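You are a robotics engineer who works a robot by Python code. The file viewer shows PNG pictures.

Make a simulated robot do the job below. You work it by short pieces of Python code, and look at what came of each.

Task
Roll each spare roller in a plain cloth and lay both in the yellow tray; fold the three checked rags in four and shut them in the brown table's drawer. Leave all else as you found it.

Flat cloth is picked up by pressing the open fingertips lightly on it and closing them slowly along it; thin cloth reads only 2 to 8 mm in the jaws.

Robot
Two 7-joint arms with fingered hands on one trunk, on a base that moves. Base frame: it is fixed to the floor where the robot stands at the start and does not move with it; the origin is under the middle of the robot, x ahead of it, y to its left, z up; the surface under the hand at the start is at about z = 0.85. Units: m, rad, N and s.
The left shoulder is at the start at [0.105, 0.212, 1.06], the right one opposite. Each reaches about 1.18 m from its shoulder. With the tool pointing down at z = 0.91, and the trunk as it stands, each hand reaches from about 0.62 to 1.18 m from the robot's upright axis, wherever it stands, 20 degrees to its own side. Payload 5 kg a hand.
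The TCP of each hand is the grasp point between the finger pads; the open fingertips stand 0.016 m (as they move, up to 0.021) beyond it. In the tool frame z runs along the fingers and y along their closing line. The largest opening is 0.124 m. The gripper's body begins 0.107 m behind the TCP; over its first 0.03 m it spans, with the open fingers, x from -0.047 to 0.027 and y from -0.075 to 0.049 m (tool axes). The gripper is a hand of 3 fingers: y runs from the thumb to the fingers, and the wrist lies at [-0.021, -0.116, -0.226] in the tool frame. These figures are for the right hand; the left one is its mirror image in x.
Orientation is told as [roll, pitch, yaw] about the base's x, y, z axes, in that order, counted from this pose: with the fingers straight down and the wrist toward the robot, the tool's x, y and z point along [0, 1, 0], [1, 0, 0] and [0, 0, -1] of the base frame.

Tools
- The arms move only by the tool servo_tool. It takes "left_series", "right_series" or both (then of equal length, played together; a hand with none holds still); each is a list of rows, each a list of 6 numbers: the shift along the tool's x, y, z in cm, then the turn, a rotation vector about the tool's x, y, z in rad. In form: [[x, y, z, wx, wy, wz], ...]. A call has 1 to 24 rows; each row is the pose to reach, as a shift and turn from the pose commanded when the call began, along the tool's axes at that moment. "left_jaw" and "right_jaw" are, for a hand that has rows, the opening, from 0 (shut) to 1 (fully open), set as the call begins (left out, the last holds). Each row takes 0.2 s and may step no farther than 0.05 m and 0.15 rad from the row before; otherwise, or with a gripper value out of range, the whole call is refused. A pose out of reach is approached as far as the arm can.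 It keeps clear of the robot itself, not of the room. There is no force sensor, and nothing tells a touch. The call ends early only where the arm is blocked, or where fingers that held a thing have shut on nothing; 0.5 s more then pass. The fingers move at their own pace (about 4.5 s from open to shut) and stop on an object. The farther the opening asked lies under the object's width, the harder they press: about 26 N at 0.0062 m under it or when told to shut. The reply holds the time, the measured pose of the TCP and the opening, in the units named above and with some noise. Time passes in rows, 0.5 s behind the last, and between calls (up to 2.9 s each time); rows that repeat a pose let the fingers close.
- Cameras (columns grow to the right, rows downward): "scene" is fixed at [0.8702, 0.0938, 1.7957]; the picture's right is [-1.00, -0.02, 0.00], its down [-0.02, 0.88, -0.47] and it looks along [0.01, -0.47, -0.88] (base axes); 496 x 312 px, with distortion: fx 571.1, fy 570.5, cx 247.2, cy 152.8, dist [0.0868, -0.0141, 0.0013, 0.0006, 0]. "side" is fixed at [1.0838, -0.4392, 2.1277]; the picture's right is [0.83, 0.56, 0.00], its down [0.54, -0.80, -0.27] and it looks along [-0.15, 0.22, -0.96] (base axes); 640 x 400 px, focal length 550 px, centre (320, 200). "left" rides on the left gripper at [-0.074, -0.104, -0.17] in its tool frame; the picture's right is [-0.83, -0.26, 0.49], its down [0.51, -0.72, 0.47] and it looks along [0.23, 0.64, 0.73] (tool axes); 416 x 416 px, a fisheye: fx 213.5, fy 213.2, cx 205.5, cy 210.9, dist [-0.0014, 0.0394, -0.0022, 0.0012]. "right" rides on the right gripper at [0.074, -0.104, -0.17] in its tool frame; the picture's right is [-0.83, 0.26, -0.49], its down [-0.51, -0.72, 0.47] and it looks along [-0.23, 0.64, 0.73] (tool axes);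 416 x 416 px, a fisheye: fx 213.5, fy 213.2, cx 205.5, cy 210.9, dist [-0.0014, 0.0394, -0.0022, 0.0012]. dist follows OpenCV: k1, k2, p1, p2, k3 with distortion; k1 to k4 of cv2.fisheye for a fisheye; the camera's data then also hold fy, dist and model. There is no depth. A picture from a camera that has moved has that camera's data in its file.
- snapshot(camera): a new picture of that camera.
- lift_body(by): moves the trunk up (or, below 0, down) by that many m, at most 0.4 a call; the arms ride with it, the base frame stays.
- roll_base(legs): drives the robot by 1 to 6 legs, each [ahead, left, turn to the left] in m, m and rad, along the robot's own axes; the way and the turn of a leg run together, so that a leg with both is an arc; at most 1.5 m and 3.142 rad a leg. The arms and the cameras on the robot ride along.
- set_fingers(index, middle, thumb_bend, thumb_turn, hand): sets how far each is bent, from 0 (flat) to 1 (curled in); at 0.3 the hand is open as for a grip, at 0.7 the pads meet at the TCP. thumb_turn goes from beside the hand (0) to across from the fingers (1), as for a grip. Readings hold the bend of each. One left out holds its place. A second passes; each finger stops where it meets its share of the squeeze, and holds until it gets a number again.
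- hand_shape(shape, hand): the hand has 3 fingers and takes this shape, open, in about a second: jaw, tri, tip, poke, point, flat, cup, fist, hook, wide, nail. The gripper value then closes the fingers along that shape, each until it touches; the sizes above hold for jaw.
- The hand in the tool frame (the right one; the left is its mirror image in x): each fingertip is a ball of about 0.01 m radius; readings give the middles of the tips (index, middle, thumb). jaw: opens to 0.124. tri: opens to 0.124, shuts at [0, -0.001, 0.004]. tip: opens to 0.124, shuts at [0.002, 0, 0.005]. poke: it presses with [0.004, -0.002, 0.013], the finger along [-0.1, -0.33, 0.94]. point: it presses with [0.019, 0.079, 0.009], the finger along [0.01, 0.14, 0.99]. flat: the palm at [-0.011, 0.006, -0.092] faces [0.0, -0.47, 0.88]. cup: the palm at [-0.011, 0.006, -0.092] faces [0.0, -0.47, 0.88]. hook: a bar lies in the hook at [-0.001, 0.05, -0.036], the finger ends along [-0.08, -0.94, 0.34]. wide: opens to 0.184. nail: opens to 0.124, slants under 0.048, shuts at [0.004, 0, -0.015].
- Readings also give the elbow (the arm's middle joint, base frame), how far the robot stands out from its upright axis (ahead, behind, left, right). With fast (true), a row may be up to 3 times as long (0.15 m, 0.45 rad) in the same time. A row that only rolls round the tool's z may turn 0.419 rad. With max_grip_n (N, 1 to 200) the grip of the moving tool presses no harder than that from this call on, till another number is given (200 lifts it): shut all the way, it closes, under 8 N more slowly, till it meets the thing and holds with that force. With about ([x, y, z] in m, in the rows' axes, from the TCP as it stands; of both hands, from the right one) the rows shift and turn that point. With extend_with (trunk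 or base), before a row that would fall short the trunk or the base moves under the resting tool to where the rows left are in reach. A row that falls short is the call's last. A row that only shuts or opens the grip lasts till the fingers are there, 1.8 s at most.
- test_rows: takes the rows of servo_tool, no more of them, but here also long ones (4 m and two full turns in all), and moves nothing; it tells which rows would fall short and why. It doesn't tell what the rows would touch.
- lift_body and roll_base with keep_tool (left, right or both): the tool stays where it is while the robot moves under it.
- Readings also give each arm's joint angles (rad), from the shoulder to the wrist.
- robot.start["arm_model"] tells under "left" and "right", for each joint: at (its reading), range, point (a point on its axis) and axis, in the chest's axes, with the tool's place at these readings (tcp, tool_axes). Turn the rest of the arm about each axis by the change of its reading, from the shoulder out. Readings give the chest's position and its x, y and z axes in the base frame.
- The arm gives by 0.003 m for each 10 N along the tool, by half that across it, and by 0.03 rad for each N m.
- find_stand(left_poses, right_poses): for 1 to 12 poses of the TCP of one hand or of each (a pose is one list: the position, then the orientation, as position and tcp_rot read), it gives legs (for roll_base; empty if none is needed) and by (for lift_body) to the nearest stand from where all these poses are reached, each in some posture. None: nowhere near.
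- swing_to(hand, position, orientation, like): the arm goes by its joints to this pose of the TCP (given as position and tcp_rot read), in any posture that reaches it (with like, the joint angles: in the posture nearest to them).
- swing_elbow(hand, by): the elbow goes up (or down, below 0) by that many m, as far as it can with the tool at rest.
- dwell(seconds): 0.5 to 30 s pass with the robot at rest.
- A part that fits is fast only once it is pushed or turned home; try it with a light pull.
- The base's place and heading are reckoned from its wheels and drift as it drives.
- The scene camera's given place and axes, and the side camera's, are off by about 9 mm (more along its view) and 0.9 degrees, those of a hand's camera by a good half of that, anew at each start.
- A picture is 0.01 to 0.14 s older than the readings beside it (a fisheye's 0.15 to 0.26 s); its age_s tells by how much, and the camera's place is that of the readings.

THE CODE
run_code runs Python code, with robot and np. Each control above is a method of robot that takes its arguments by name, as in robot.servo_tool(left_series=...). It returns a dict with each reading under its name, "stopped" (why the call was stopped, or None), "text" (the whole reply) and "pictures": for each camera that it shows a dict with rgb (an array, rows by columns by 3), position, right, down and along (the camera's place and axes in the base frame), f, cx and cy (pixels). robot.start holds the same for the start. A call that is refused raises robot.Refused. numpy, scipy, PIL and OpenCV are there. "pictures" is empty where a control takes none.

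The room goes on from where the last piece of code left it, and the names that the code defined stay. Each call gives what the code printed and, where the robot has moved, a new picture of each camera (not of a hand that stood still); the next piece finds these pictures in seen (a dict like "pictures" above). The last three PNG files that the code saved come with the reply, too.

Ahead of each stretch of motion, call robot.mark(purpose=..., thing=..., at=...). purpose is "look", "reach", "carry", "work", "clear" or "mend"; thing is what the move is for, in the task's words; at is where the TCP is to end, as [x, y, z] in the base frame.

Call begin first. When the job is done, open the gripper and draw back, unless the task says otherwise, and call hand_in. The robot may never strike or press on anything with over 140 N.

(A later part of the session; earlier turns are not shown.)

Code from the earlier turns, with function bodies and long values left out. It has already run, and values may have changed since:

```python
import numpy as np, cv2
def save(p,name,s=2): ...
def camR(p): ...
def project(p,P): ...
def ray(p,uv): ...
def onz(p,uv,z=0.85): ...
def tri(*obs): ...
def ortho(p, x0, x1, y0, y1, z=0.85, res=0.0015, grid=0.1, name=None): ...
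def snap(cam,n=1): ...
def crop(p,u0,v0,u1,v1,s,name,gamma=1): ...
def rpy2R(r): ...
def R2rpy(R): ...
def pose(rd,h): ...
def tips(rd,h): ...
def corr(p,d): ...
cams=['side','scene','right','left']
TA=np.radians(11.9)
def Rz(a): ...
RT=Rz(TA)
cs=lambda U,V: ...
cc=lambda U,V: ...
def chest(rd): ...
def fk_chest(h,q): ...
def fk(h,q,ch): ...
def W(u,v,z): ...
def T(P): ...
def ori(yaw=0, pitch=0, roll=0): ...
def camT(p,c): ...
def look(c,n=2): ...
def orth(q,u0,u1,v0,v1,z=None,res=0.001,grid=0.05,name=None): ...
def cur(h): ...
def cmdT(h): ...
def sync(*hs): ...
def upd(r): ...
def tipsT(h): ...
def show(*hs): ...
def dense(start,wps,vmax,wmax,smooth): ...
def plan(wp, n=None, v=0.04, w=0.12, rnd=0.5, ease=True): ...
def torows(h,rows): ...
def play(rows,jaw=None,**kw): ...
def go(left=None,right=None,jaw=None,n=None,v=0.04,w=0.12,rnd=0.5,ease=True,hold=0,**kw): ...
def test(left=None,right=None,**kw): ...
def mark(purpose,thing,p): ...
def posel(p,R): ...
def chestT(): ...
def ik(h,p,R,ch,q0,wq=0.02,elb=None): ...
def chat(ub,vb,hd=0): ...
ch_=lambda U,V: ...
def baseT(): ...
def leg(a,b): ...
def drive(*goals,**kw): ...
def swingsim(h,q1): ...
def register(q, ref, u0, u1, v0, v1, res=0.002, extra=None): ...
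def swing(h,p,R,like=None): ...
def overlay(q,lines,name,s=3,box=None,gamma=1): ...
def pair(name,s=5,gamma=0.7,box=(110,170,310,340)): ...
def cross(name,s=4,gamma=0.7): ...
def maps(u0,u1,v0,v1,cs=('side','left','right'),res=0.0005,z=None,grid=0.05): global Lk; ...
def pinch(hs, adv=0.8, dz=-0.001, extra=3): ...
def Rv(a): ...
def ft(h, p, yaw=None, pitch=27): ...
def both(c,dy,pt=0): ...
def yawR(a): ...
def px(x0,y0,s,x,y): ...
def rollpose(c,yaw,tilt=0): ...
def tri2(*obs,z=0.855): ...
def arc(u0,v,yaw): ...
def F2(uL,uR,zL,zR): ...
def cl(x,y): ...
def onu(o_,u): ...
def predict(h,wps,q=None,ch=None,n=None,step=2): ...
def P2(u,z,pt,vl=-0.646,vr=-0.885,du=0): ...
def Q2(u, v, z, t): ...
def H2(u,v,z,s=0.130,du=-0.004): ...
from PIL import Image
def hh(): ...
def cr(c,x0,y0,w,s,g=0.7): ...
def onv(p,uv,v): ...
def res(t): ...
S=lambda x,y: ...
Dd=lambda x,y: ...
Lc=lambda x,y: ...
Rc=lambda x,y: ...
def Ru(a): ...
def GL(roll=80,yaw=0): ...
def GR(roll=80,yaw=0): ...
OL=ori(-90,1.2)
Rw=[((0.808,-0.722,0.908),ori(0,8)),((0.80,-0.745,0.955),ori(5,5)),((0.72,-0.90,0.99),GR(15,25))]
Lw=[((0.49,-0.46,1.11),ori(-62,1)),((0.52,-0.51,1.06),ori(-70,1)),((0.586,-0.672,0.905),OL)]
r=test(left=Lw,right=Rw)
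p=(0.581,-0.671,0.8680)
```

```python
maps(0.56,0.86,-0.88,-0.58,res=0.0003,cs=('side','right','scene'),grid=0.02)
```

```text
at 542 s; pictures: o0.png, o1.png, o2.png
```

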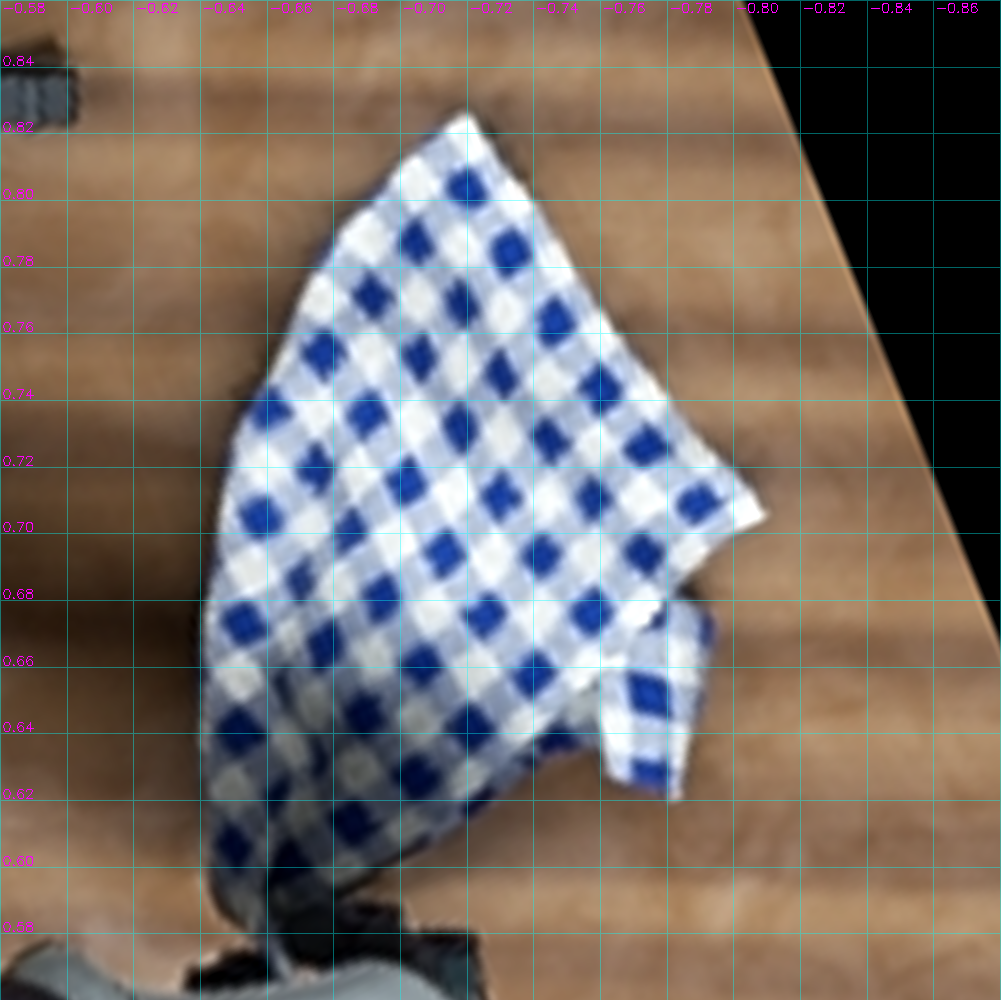

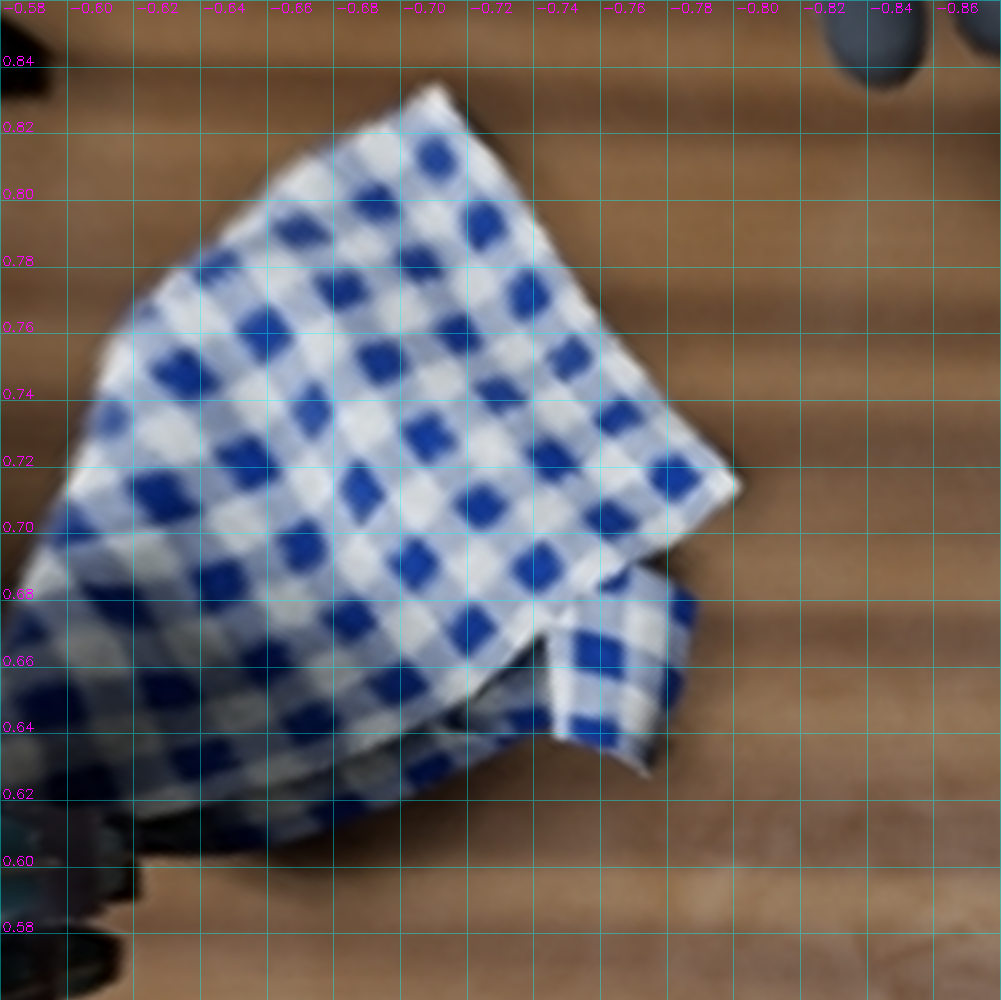

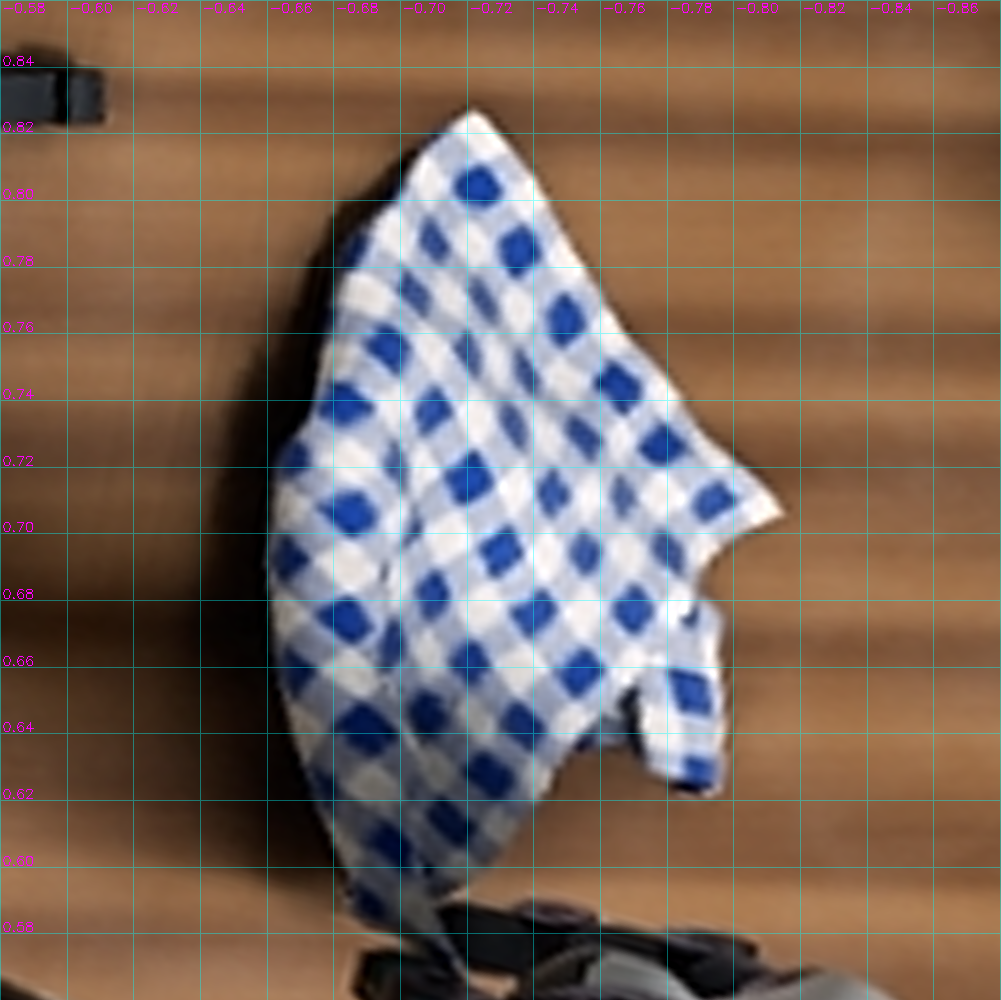

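```python
OR=ori(85,3.5)
p=(0.715,-0.761,0.8668)
mark('mend','blue checked rag',p)
go(right=[((0.715,-0.775,0.915),OR),((0.715,-0.761,0.89),OR),(p,OR)],jaw={'right':0.04},v=0.025,hold=1)
show('right')
go(right=[(p,OR)],jaw={'right':0.0},n=8,max_grip_n=11)
show('right')
go(right=[((0.70,-0.785,0.935),OR)],v=0.025)
show('right')
Lk={c:look(c,2) for c in cams}; hh()
```

```text
right T [ 0.7145 -0.7608  0.8715] rpy [-0.2 -3.3 85.2] err mm [-0.5  0.2  4.7] rot [-0.003 -0.004  0.004] w 0.0398 bend [0.57, 0.57, 0.57, 1.0] 
   q [1.571, 0.363, -1.356, 0.857, 1.979, -1.319, -1.501] elbow [ 0.288 -0.914  1.163] tips [[0.0087, 0.0302, 0.0049], [-0.0152, 0.0307, 0.0054], [0.0007, -0.0314, 0.0035]]
right T [ 0.7145 -0.7615  0.871 ] rpy [-0.2 -3.4 85.2] err mm [-0.5 -0.5  4.2] rot [-0.002 -0.004  0.004] w 0.0 bend [0.69, 0.72, 0.7, 1.0] 
   q [1.569, 0.363, -1.354, 0.855, 1.981, -1.319, -1.503] elbow [ 0.288 -0.914  1.163] tips [[0.0092, 0.0049, 0.0063], [-0.0152, 0.0015, 0.0058], [-0.0016, -0.0098, 0.0039]]
right T [ 0.6994 -0.7852  0.9367] rpy [-0.1 -3.5 85.3] err mm [-0.6 -0.2  1.7] rot [-0.    -0.002  0.005] w 0.0 bend [0.7, 0.71, 0.7, 1.0] 
   q [1.632, 0.452, -1.361, 0.977, 2.016, -1.358, -1.435] elbow [ 0.269 -0.951  1.196] tips [[0.0094, 0.0064, 0.0049], [-0.0162, 0.0049, 0.0046], [-0.0005, -0.0086, 0.0024]]
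at 551 s; pictures: scene, right, side, hh.png
```

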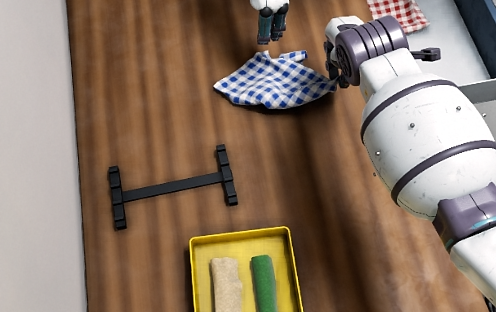

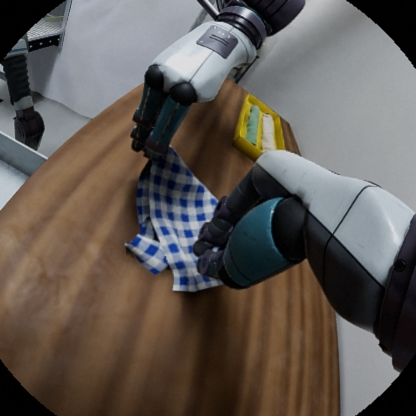

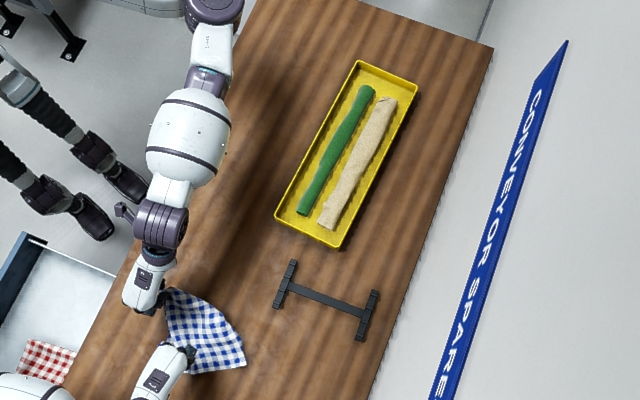

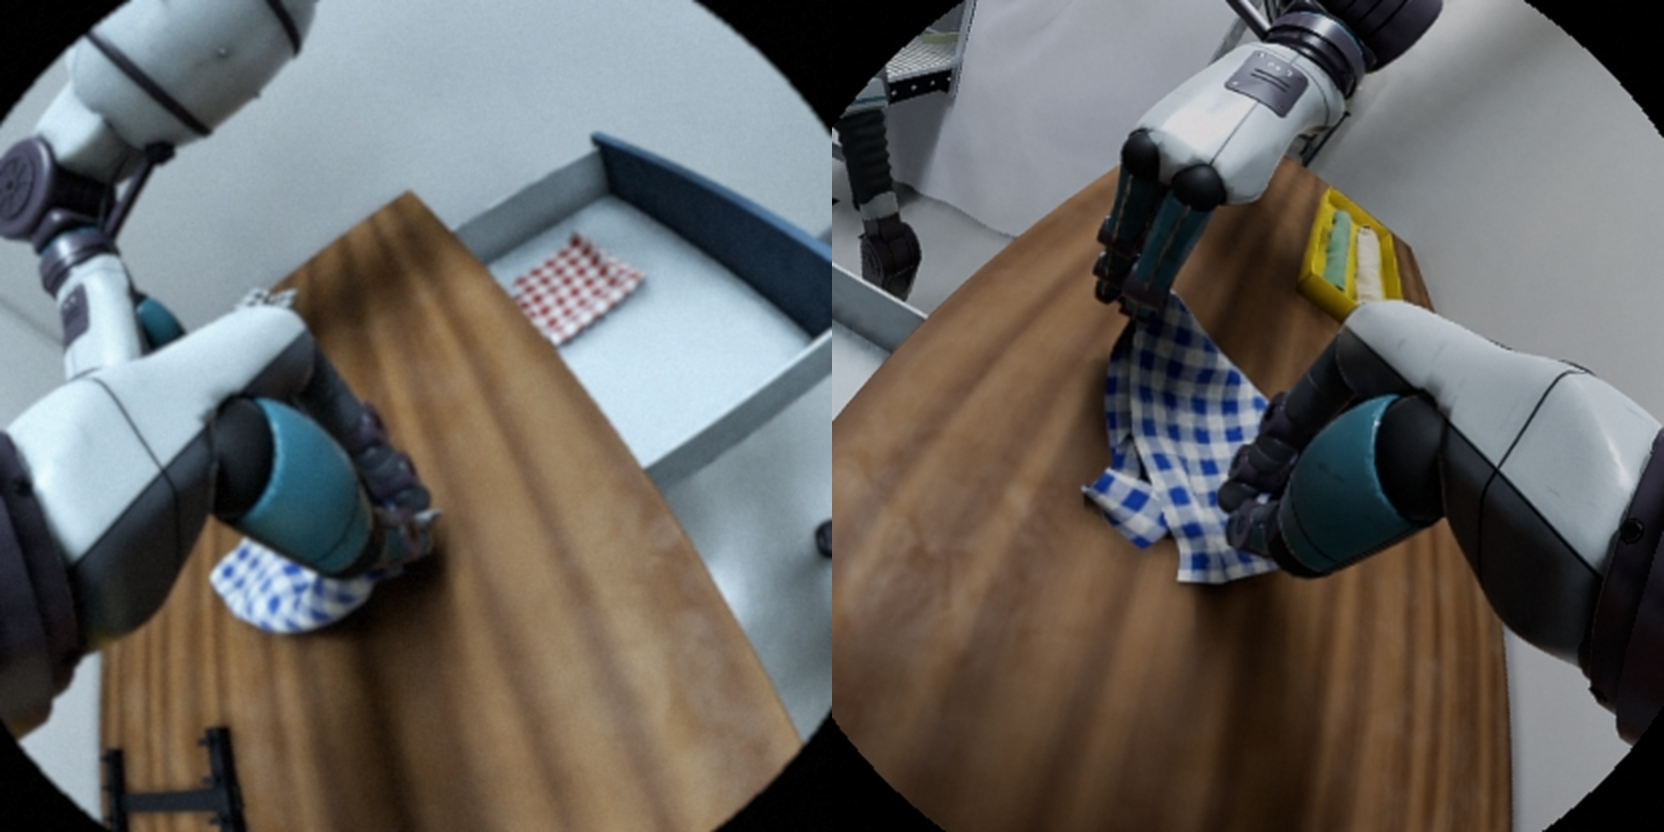

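```python
maps(0.56,0.86,-0.88,-0.58,res=0.0003,cs=('side','right','scene'),grid=0.02)
```

```text
at 551 s; pictures: o0.png, o1.png, o2.png
```

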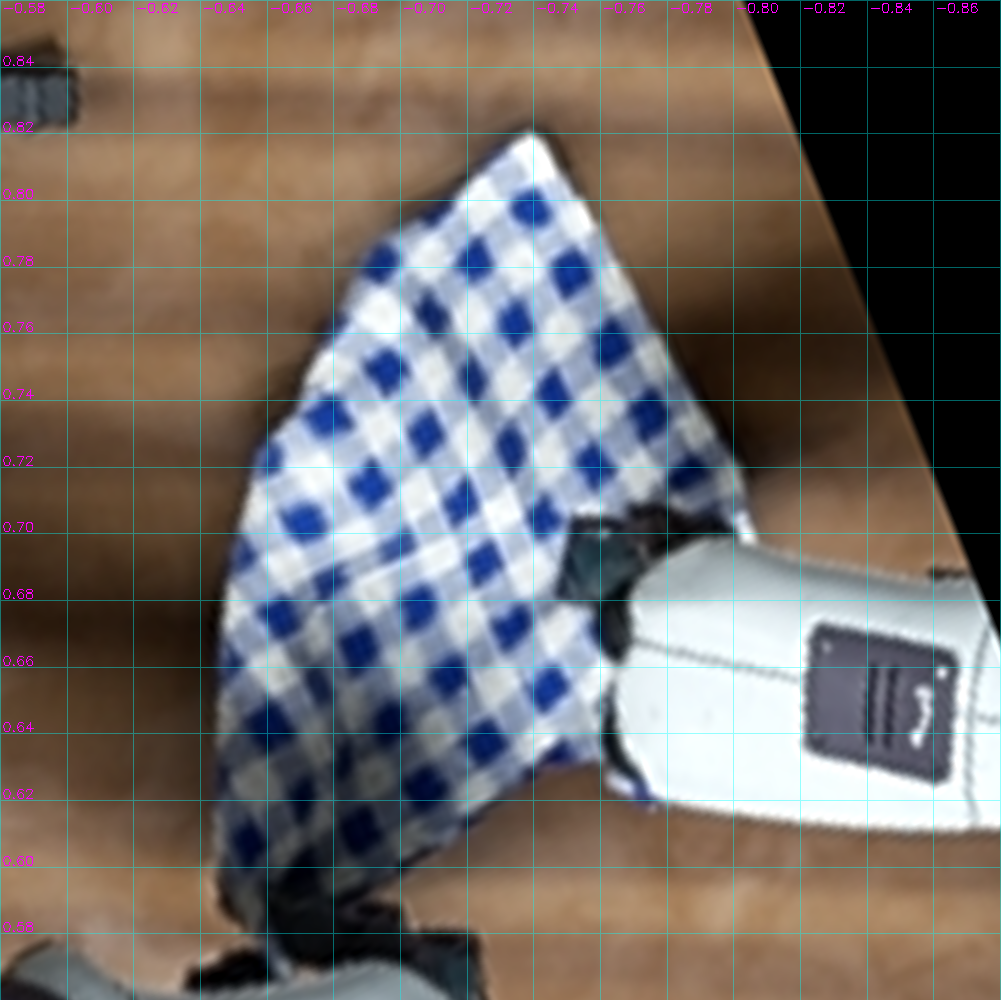

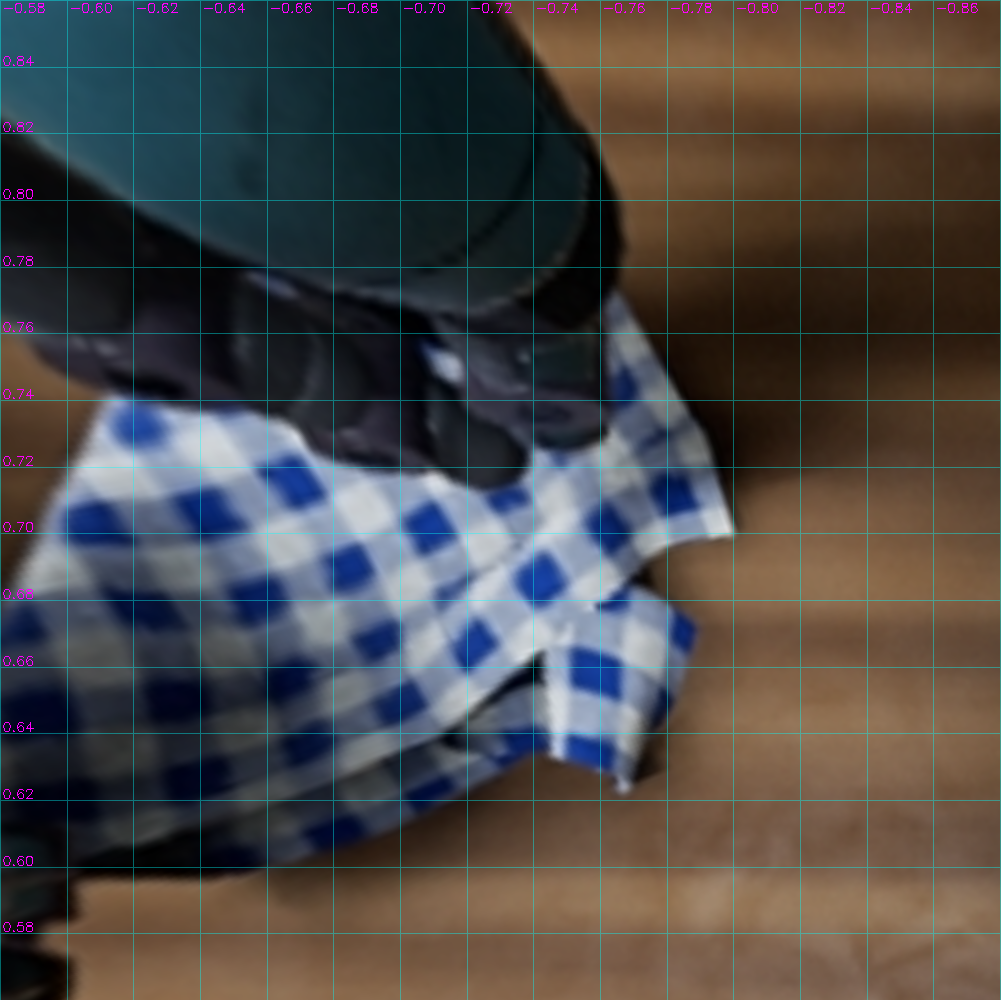

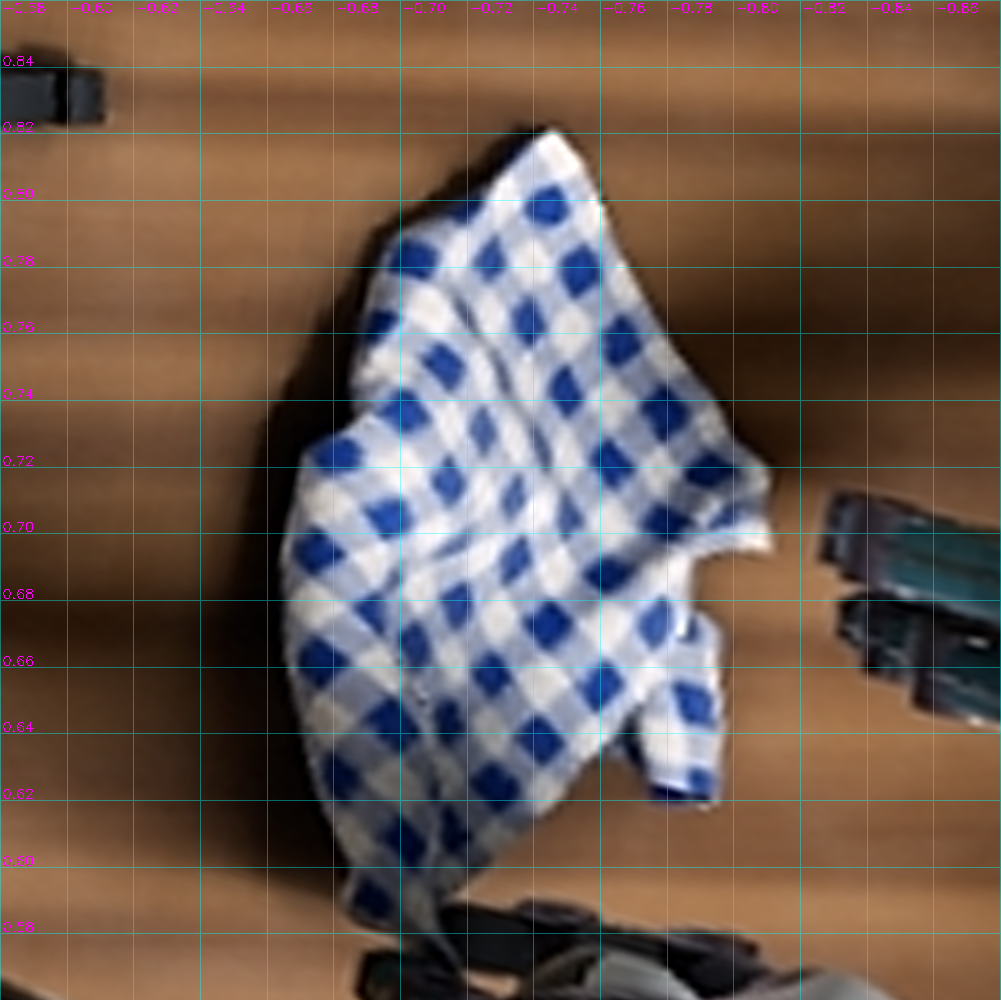

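```python
Lw=[((0.615,-0.665,1.03),OL),((0.625,-0.625,1.225),OL)]
Rw=[((0.69,-0.85,0.975),GR(20,55)),((0.67,-0.86,1.01),GR(55,10))]
r=test(left=Lw,right=Rw); ql=predict('left',Lw,step=30); qr=predict('right',Rw,step=4)
if 'fall short' not in r['text']:
    mark('mend','blue checked rag',Lw[-1][0])
    go(left=Lw,right=Rw,jaw={'left':0.0,'right':0.075},v=0.028,hold=2)
    show('left','right')
    Lk={c:look(c,3) for c in cams}; hh()
```

```text
15 rows: every row is in reach
left fingertips at the last pose, as now bent (base frame): [[0.735, -0.486, 1.22], [0.757, -0.48, 1.22], [0.739, -0.465, 1.22]]
right fingertips at the last pose, as now bent (base frame): [[0.835, -0.69, 1.016], [0.84, -0.703, 0.995], [0.825, -0.702, 1.009]]
   [ 0.592 -0.673  0.944] elbow [ 0.521 -0.12   1.194] q [ 1.6   0.66 -1.47  1.76  1.42 -0.87 -0.17] err 0.0000
   [ 0.625 -0.625  1.225] elbow [ 0.529 -0.096  1.322] q [ 1.91  0.72 -1.28  1.74  1.75 -1.2  -0.2 ] err 0.0000
   [ 0.699 -0.79   0.938] elbow [ 0.27  -0.951  1.197] q [ 1.64  0.45 -1.36  0.96  2.02 -1.36 -1.39] err 0.0000
   [ 0.692 -0.839  0.968] elbow [ 0.265 -0.963  1.215] q [ 1.68  0.48 -1.38  0.87  2.08 -1.39 -1.02] err 0.0000
   [ 0.682 -0.854  0.988] elbow [ 0.233 -0.989  1.203] q [ 1.63  0.56 -1.33  0.89  2.21 -1.31 -0.68] err 0.0000
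   [ 0.673 -0.859  1.005] elbow [ 0.172 -1.028  1.182] q [ 1.54  0.7  -1.28  1.06  2.35 -1.1  -0.32] err 0.0000
   [ 0.67 -0.86  1.01] elbow [ 0.152 -1.038  1.178] q [ 1.52  0.75 -1.28  1.12  2.38 -1.02 -0.22] err 0.0000
left T [ 0.6249 -0.625   1.2253] rpy [  0.   -1.  -90.1] err mm [-0.1 -0.   0.3] rot [ 0.003 -0.    -0.002] w 0.0 bend [0.7, 0.71, 0.7, 1.0] 
   q [1.913, 0.721, -1.279, 1.742, 1.749, -1.206, -0.201] elbow [ 0.53  -0.097  1.322] tips [[-0.0078, 0.004, 0.0049], [0.0147, 0.0032, 0.0049], [0.0, -0.0149, 0.0045]]
right T [ 0.669  -0.8604  1.0124] rpy [54.9 -0.3 10. ] err mm [-1.  -0.4  2.4] rot [-0.001 -0.005  0.001] w 0.0769 bend [0.46, 0.46, 0.45, 0.99] 
   q [1.517, 0.75, -1.269, 1.127, 2.375, -1.021, -0.222] elbow [ 0.15  -1.039  1.178] tips [[0.0093, 0.0467, 0.004], [-0.0164, 0.047, 0.0052], [0.0005, -0.0491, 0.0039]]
at 555 s; pictures: scene, right, left, side, hh.png
```

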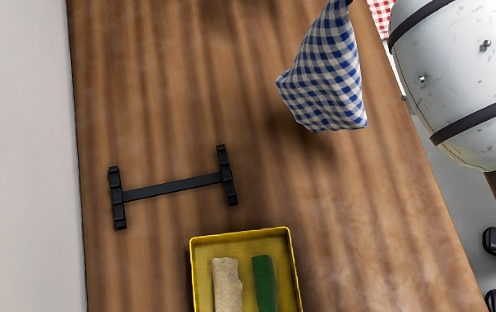

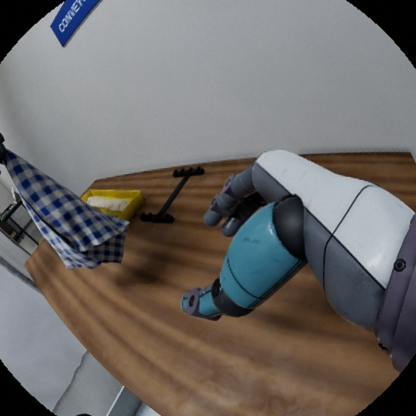

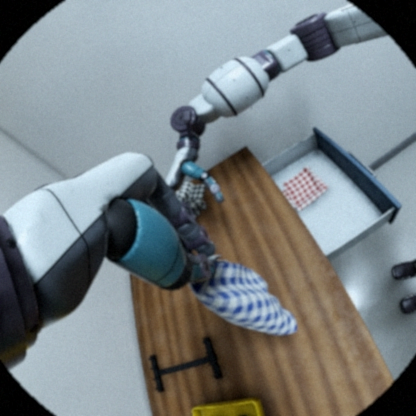

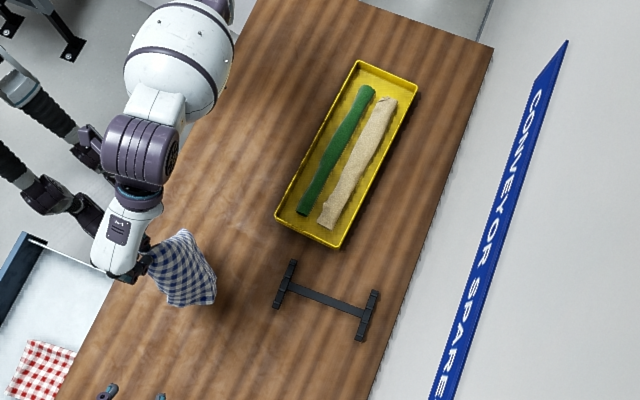

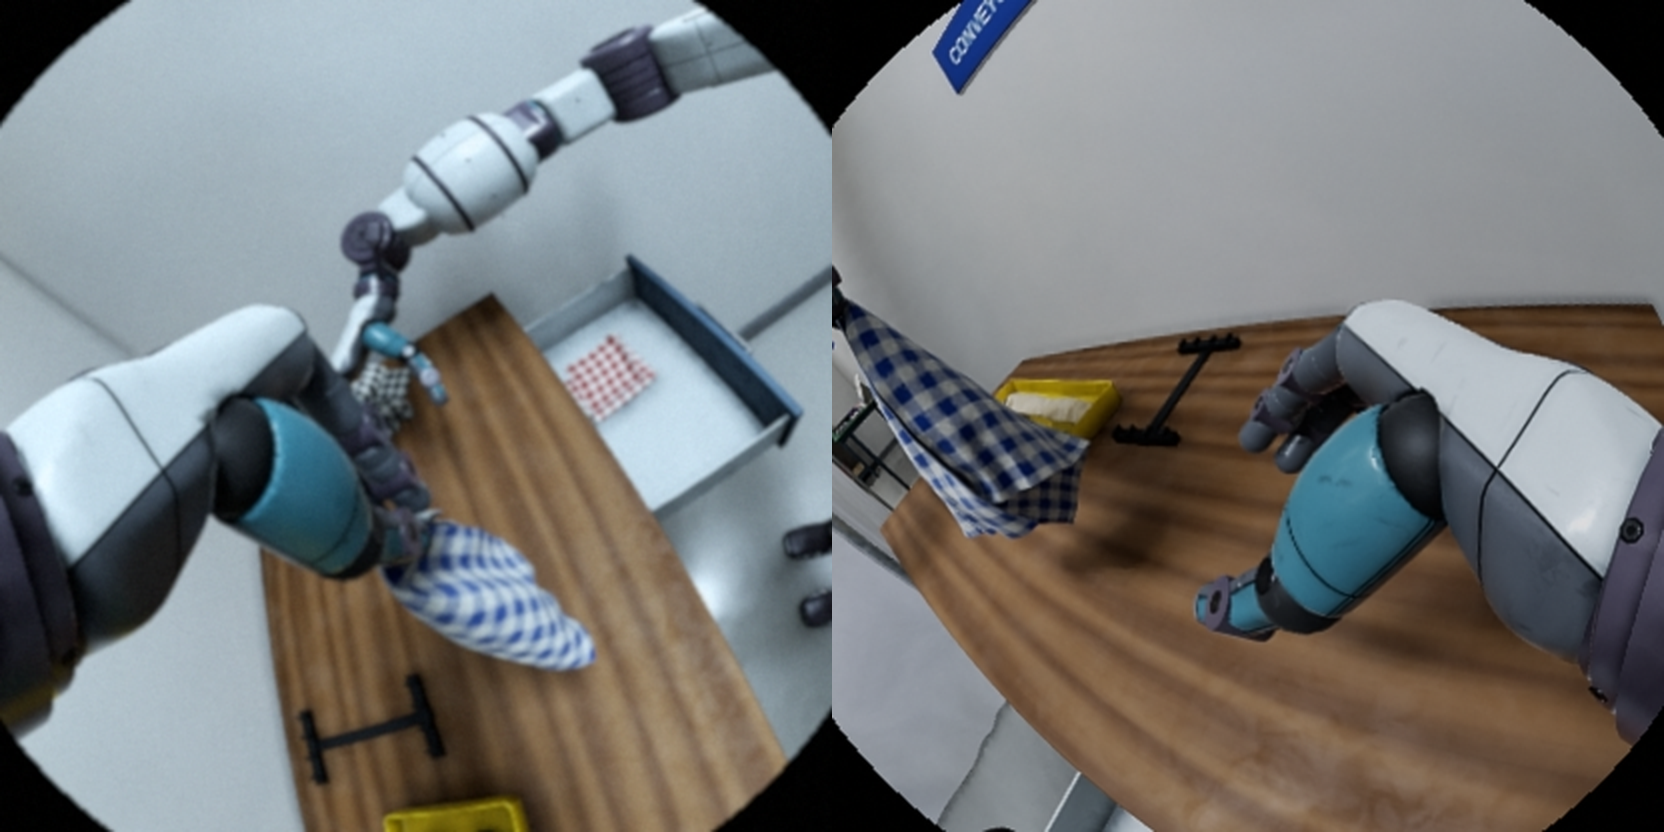

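```python
Lk={c:look(c,6) for c in cams}
o=Image.new('RGB',(1800,900)); o.paste(cr('left',185,235,112,8,0.8),(0,0)); o.paste(cr('right',0,135,150,6,0.55),(900,0)); o.save('hh.png')
o=Image.new('RGB',(1800,900)); o.paste(cr('side',135,222,90,10),(0,0)); o.paste(cr('scene',250,0,150,6),(900,0)); o.save('ff.png')
```

```text
at 557 s; pictures: hh.png, ff.png
```

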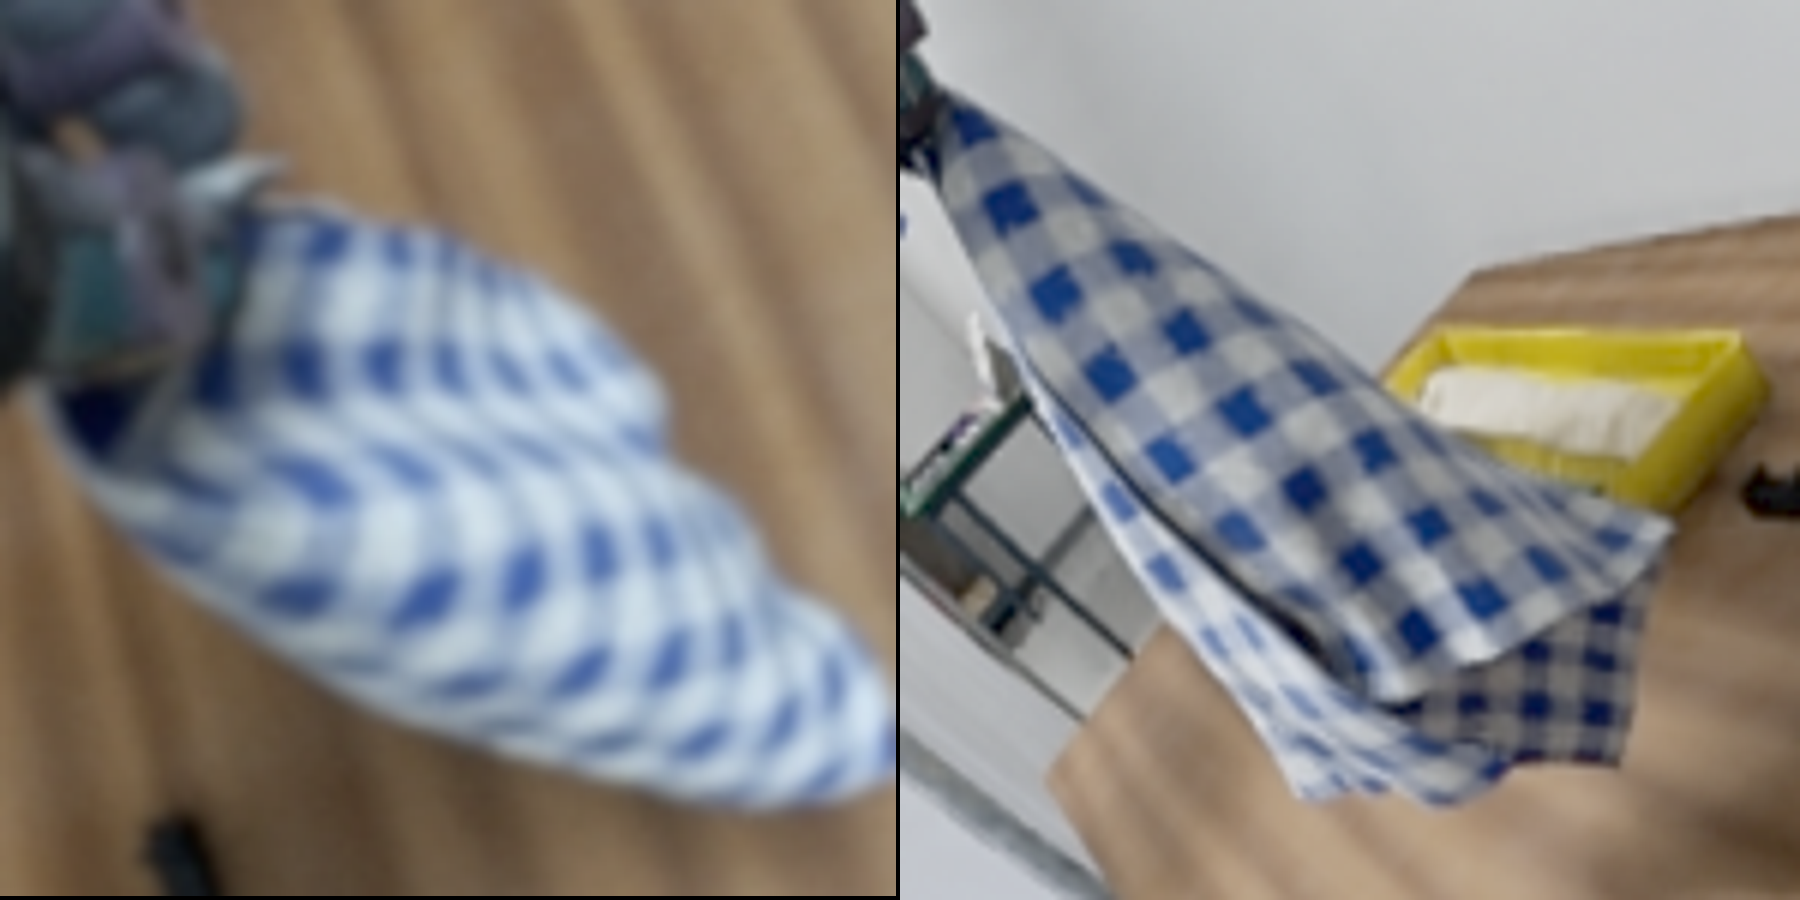

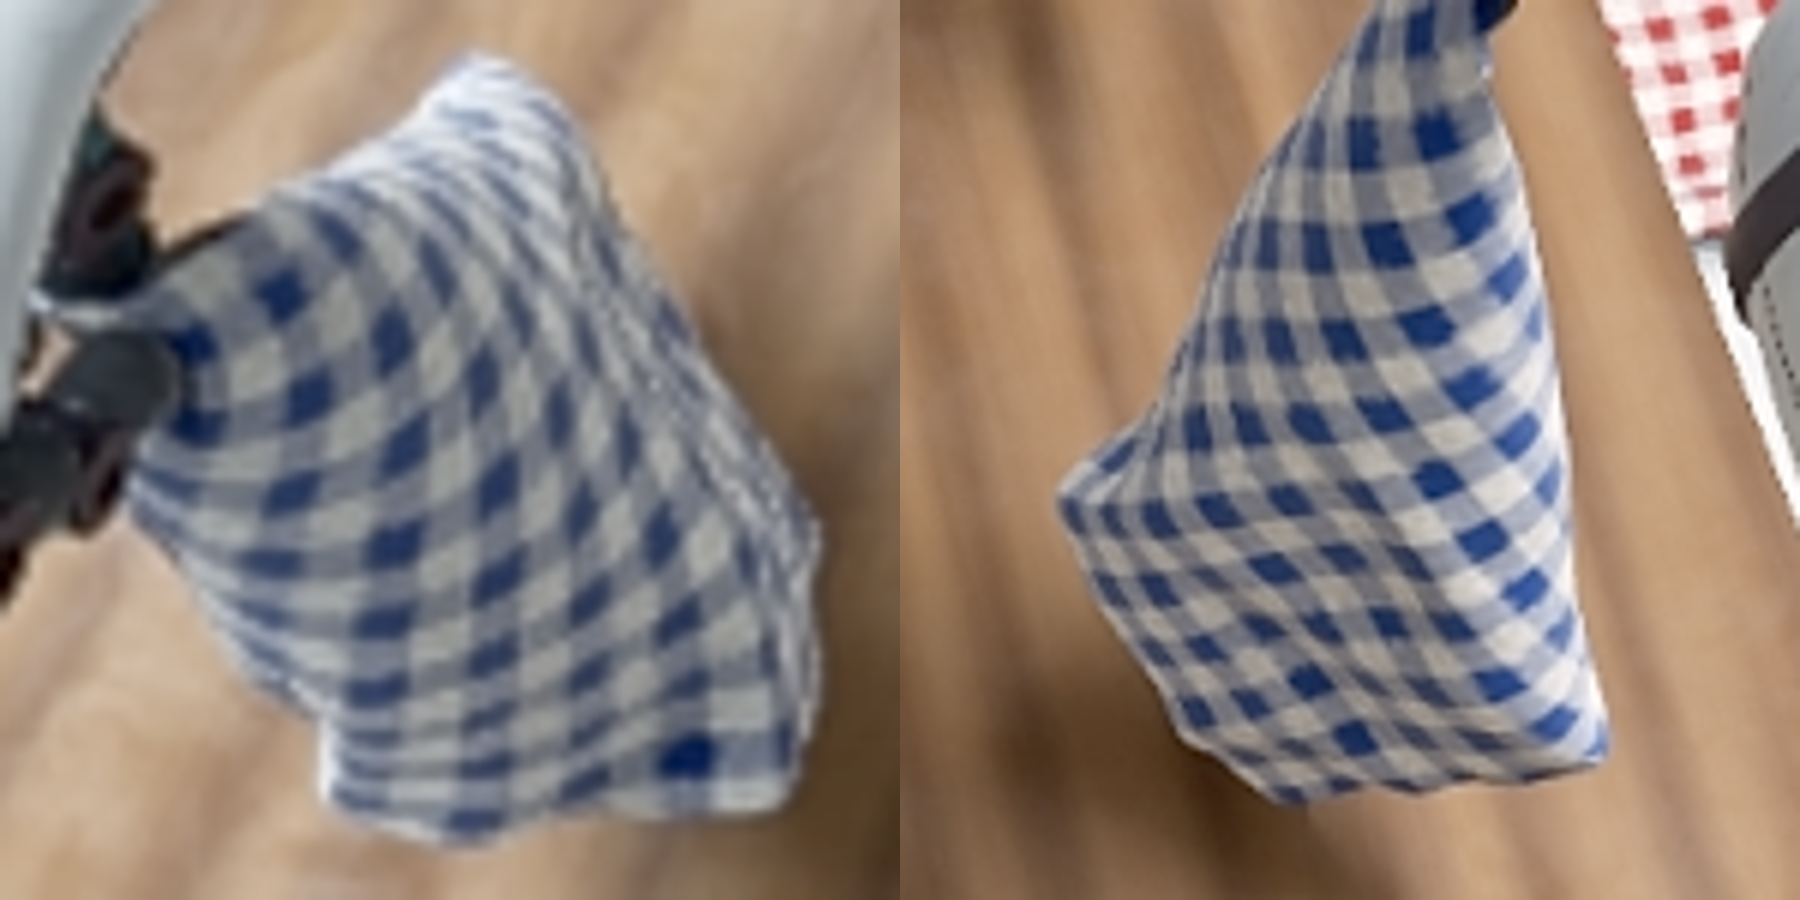

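```python
S=lambda x,y:(Lk['scene'],px(250,0,6,x-900,y)); Dd=lambda x,y:(Lk['side'],px(135,222,10,x,y)); Lc=lambda x,y:(Lk['left'],px(185,235,8,x,y)); Rc=lambda x,y:(Lk['right'],px(0,135,6,x-900,y))
print('far lobe',tri(Rc(1672,525),Dd(785,808),S(1057,497)))
print('ridge',tri(Rc(1475,663),Dd(330,803)))
print('ridge b',tri(Rc(1560,615),Dd(460,848)))
print('near-left lobe',tri(Rc(1300,800),Dd(480,52),S(1607,750),Lc(895,750)))
print('scene1280',tri(Rc(1620,768),S(1280,803)))
P0=np.array([0.632,-0.622,1.218])
def onr(ob,r,P0):
    o,d=ray(*ob); b=d@(o-P0); c=(o-P0)@(o-P0)-r*r; D=b*b-c
    return None if D<0 else [(o+d*(-b+s*np.sqrt(D))).round(3).tolist() for s in (-1,1)]
for nm,ob in dict(Ar=Rc(1380,700),Ar2=Rc(1345,680),Bl=Rc(1450,810),Bl2=Rc(1510,767),Al=Rc(1620,768)).items():
    print(nm,[ (r,onr(ob,r,P0)) for r in ((0.25,0.26,0.27) if nm!='Al' else (0.36,0.37))])
print(Lk['right']['position'])
crop(Lk['right'],45,215,135,280,16,'o0.png',0.55)
```

```text
far lobe (array([ 0.7214, -0.6424,  0.9808]), [0.0011, 0.002, 0.0022])
ridge (array([ 0.6445, -0.6762,  1.0227]), [0.0028, 0.0028])
ridge b (array([ 0.6695, -0.6748,  1.0105]), [0.0024, 0.0024])
near-left lobe (array([ 0.5919, -0.5287,  0.9774]), [0.0037, 0.006, 0.0024, 0.0069])
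scene1280 (array([ 0.666 , -0.5726,  0.9002]), [0.002, 0.002])
Ar [(0.25, [[0.6, -0.847, 1.114], [0.633, -0.544, 0.98]]), (0.26, [[0.599, -0.86, 1.12], [0.635, -0.531, 0.975]]), (0.27, [[0.597, -0.873, 1.125], [0.636, -0.518, 0.969]])]
Ar2 [(0.25, [[0.599, -0.849, 1.119], [0.632, -0.525, 0.988]]), (0.26, [[0.598, -0.862, 1.124], [0.634, -0.512, 0.982]]), (0.27, [[0.596, -0.875, 1.129], [0.635, -0.5, 0.977]])]
Bl [(0.25, [[0.597, -0.836, 1.094], [0.614, -0.61, 0.969]]), (0.26, [[0.595, -0.852, 1.103], [0.615, -0.594, 0.96]]), (0.27, [[0.594, -0.867, 1.111], [0.616, -0.579, 0.952]])]
Bl2 [(0.25, [[0.605, -0.835, 1.09], [0.635, -0.624, 0.968]]), (0.26, [[0.603, -0.851, 1.099], [0.637, -0.607, 0.958]]), (0.27, [[0.601, -0.867, 1.108], [0.639, -0.592, 0.95]])]
Al [(0.36, [[0.586, -0.976, 1.171], [0.676, -0.532, 0.872]]), (0.37, [[0.584, -0.987, 1.179], [0.679, -0.521, 0.865]])]
[ 0.5864 -0.9728  1.1692]
at 557 s; pictures: o0.png
```

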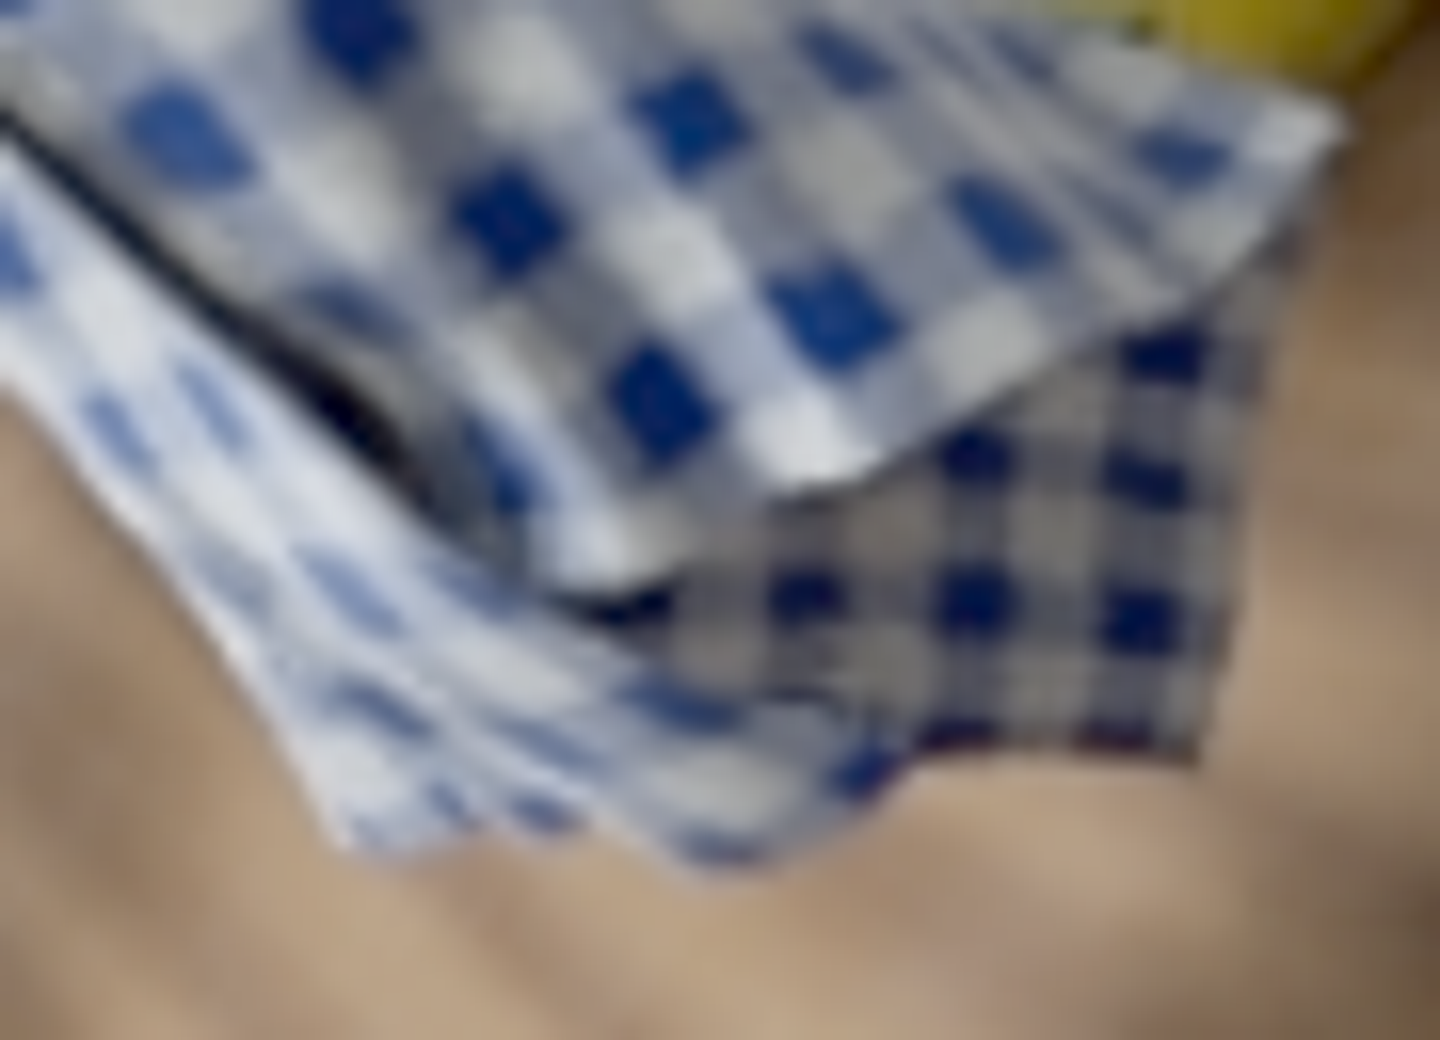

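```python
Lk0=Lk
G=GR(86,8)
Rw=[((0.645,-0.80,0.985),GR(75,8)),((0.640,-0.735,0.975),G)]
r=test(right=Rw+[((0.622,-0.595,0.976),G)]); qr=predict('right',Rw+[((0.622,-0.595,0.976),G)],step=3)
if 'fall short' not in r['text']:
    mark('mend','blue checked rag',Rw[-1][0])
    go(right=Rw,jaw={'right':0.046},v=0.025,hold=2)
    show('right')
    Lk={c:look(c,5) for c in cams}; hh()
```

```text
Traceback (most recent call last):
  File "code7", line 81, in test
    rows=plan(wp,**kw); n=len(next(iter(rows.values())))
  File "code7", line 39, in plan
    D={h:dense(cmdT(h),wp[h],v,w,rnd) for h in wp}; m=len(next(iter(wp.values())))
               ~~~~^^^
  File "code7", line 21, in cmdT
    def cmdT(h): p,R=CMD[h]; return T(p),Rz(G['a']).T@R
                                    ~^^^
  File "code7", line 5, in T
    def T(P): return (np.asarray(P,float)-G['t'])@Rz(G['a'])
                                          ~^^^^^
IndexError: only integers, slices (`:`), ellipsis (`...`), numpy.newaxis (`None`) and integer or boolean arrays are valid indices
at 557 s; pictures: none, as the robot has not moved
```

```python
import linecache, types
Gg=G
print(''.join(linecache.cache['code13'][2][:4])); print(TA,RT)
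G={'a':TA,'t':np.zeros(3)}; G['t']=G['t']+RT@np.array([0.002,0.0025,0])
show('left','right'); print(cmdT('left')[0],cmdT('right')[0])
# globals used by the helpers
used=set()
def names(c):
    s=set(c.co_names)
    for k in c.co_consts:
        if isinstance(k,types.CodeType): s|=names(k)
    return s
gl=globals()
for n_,f_ in list(gl.items()):
    if isinstance(f_,types.FunctionType) and f_.__code__.co_filename.startswith('code') and f_.__name__!='<lambda>':
        for x in names(f_.__code__):
            if x in gl and not isinstance(gl[x],(types.FunctionType,types.ModuleType,type)): used.add((x,n_))
from collections import defaultdict
dd=defaultdict(list)
for x,n_ in used: dd[x].append(n_)
print(dict(dd))
```

```text
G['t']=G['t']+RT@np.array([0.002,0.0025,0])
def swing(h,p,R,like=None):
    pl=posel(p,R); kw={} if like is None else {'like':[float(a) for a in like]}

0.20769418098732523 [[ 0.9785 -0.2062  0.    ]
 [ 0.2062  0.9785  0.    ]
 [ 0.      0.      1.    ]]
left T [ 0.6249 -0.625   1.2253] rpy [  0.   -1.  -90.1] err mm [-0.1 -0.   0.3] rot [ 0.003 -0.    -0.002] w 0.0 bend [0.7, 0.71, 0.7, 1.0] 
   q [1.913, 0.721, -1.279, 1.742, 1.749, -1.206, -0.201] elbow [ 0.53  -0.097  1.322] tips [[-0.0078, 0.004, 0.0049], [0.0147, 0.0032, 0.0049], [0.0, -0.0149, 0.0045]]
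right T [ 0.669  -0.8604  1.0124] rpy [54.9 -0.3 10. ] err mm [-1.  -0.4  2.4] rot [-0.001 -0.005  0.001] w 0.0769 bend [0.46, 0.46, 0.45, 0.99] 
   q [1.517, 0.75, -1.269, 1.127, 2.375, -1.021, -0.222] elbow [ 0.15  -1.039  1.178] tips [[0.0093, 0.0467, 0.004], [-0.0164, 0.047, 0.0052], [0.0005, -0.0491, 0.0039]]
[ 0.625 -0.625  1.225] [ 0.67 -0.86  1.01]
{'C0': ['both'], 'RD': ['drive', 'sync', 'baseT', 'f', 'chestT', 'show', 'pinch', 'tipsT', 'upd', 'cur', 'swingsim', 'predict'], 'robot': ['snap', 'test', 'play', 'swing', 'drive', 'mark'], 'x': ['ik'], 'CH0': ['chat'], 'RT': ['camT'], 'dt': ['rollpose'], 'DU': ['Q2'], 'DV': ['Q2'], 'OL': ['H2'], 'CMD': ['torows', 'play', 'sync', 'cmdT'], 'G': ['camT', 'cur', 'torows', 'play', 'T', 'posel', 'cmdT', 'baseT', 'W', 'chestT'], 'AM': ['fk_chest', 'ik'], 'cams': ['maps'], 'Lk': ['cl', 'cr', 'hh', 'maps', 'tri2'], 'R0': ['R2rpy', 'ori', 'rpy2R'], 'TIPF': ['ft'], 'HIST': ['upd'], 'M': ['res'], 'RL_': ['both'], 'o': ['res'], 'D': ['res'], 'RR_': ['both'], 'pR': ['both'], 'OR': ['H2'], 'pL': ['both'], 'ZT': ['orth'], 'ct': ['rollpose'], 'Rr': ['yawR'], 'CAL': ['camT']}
at 557 s; pictures: none, as the robot has not moved
```

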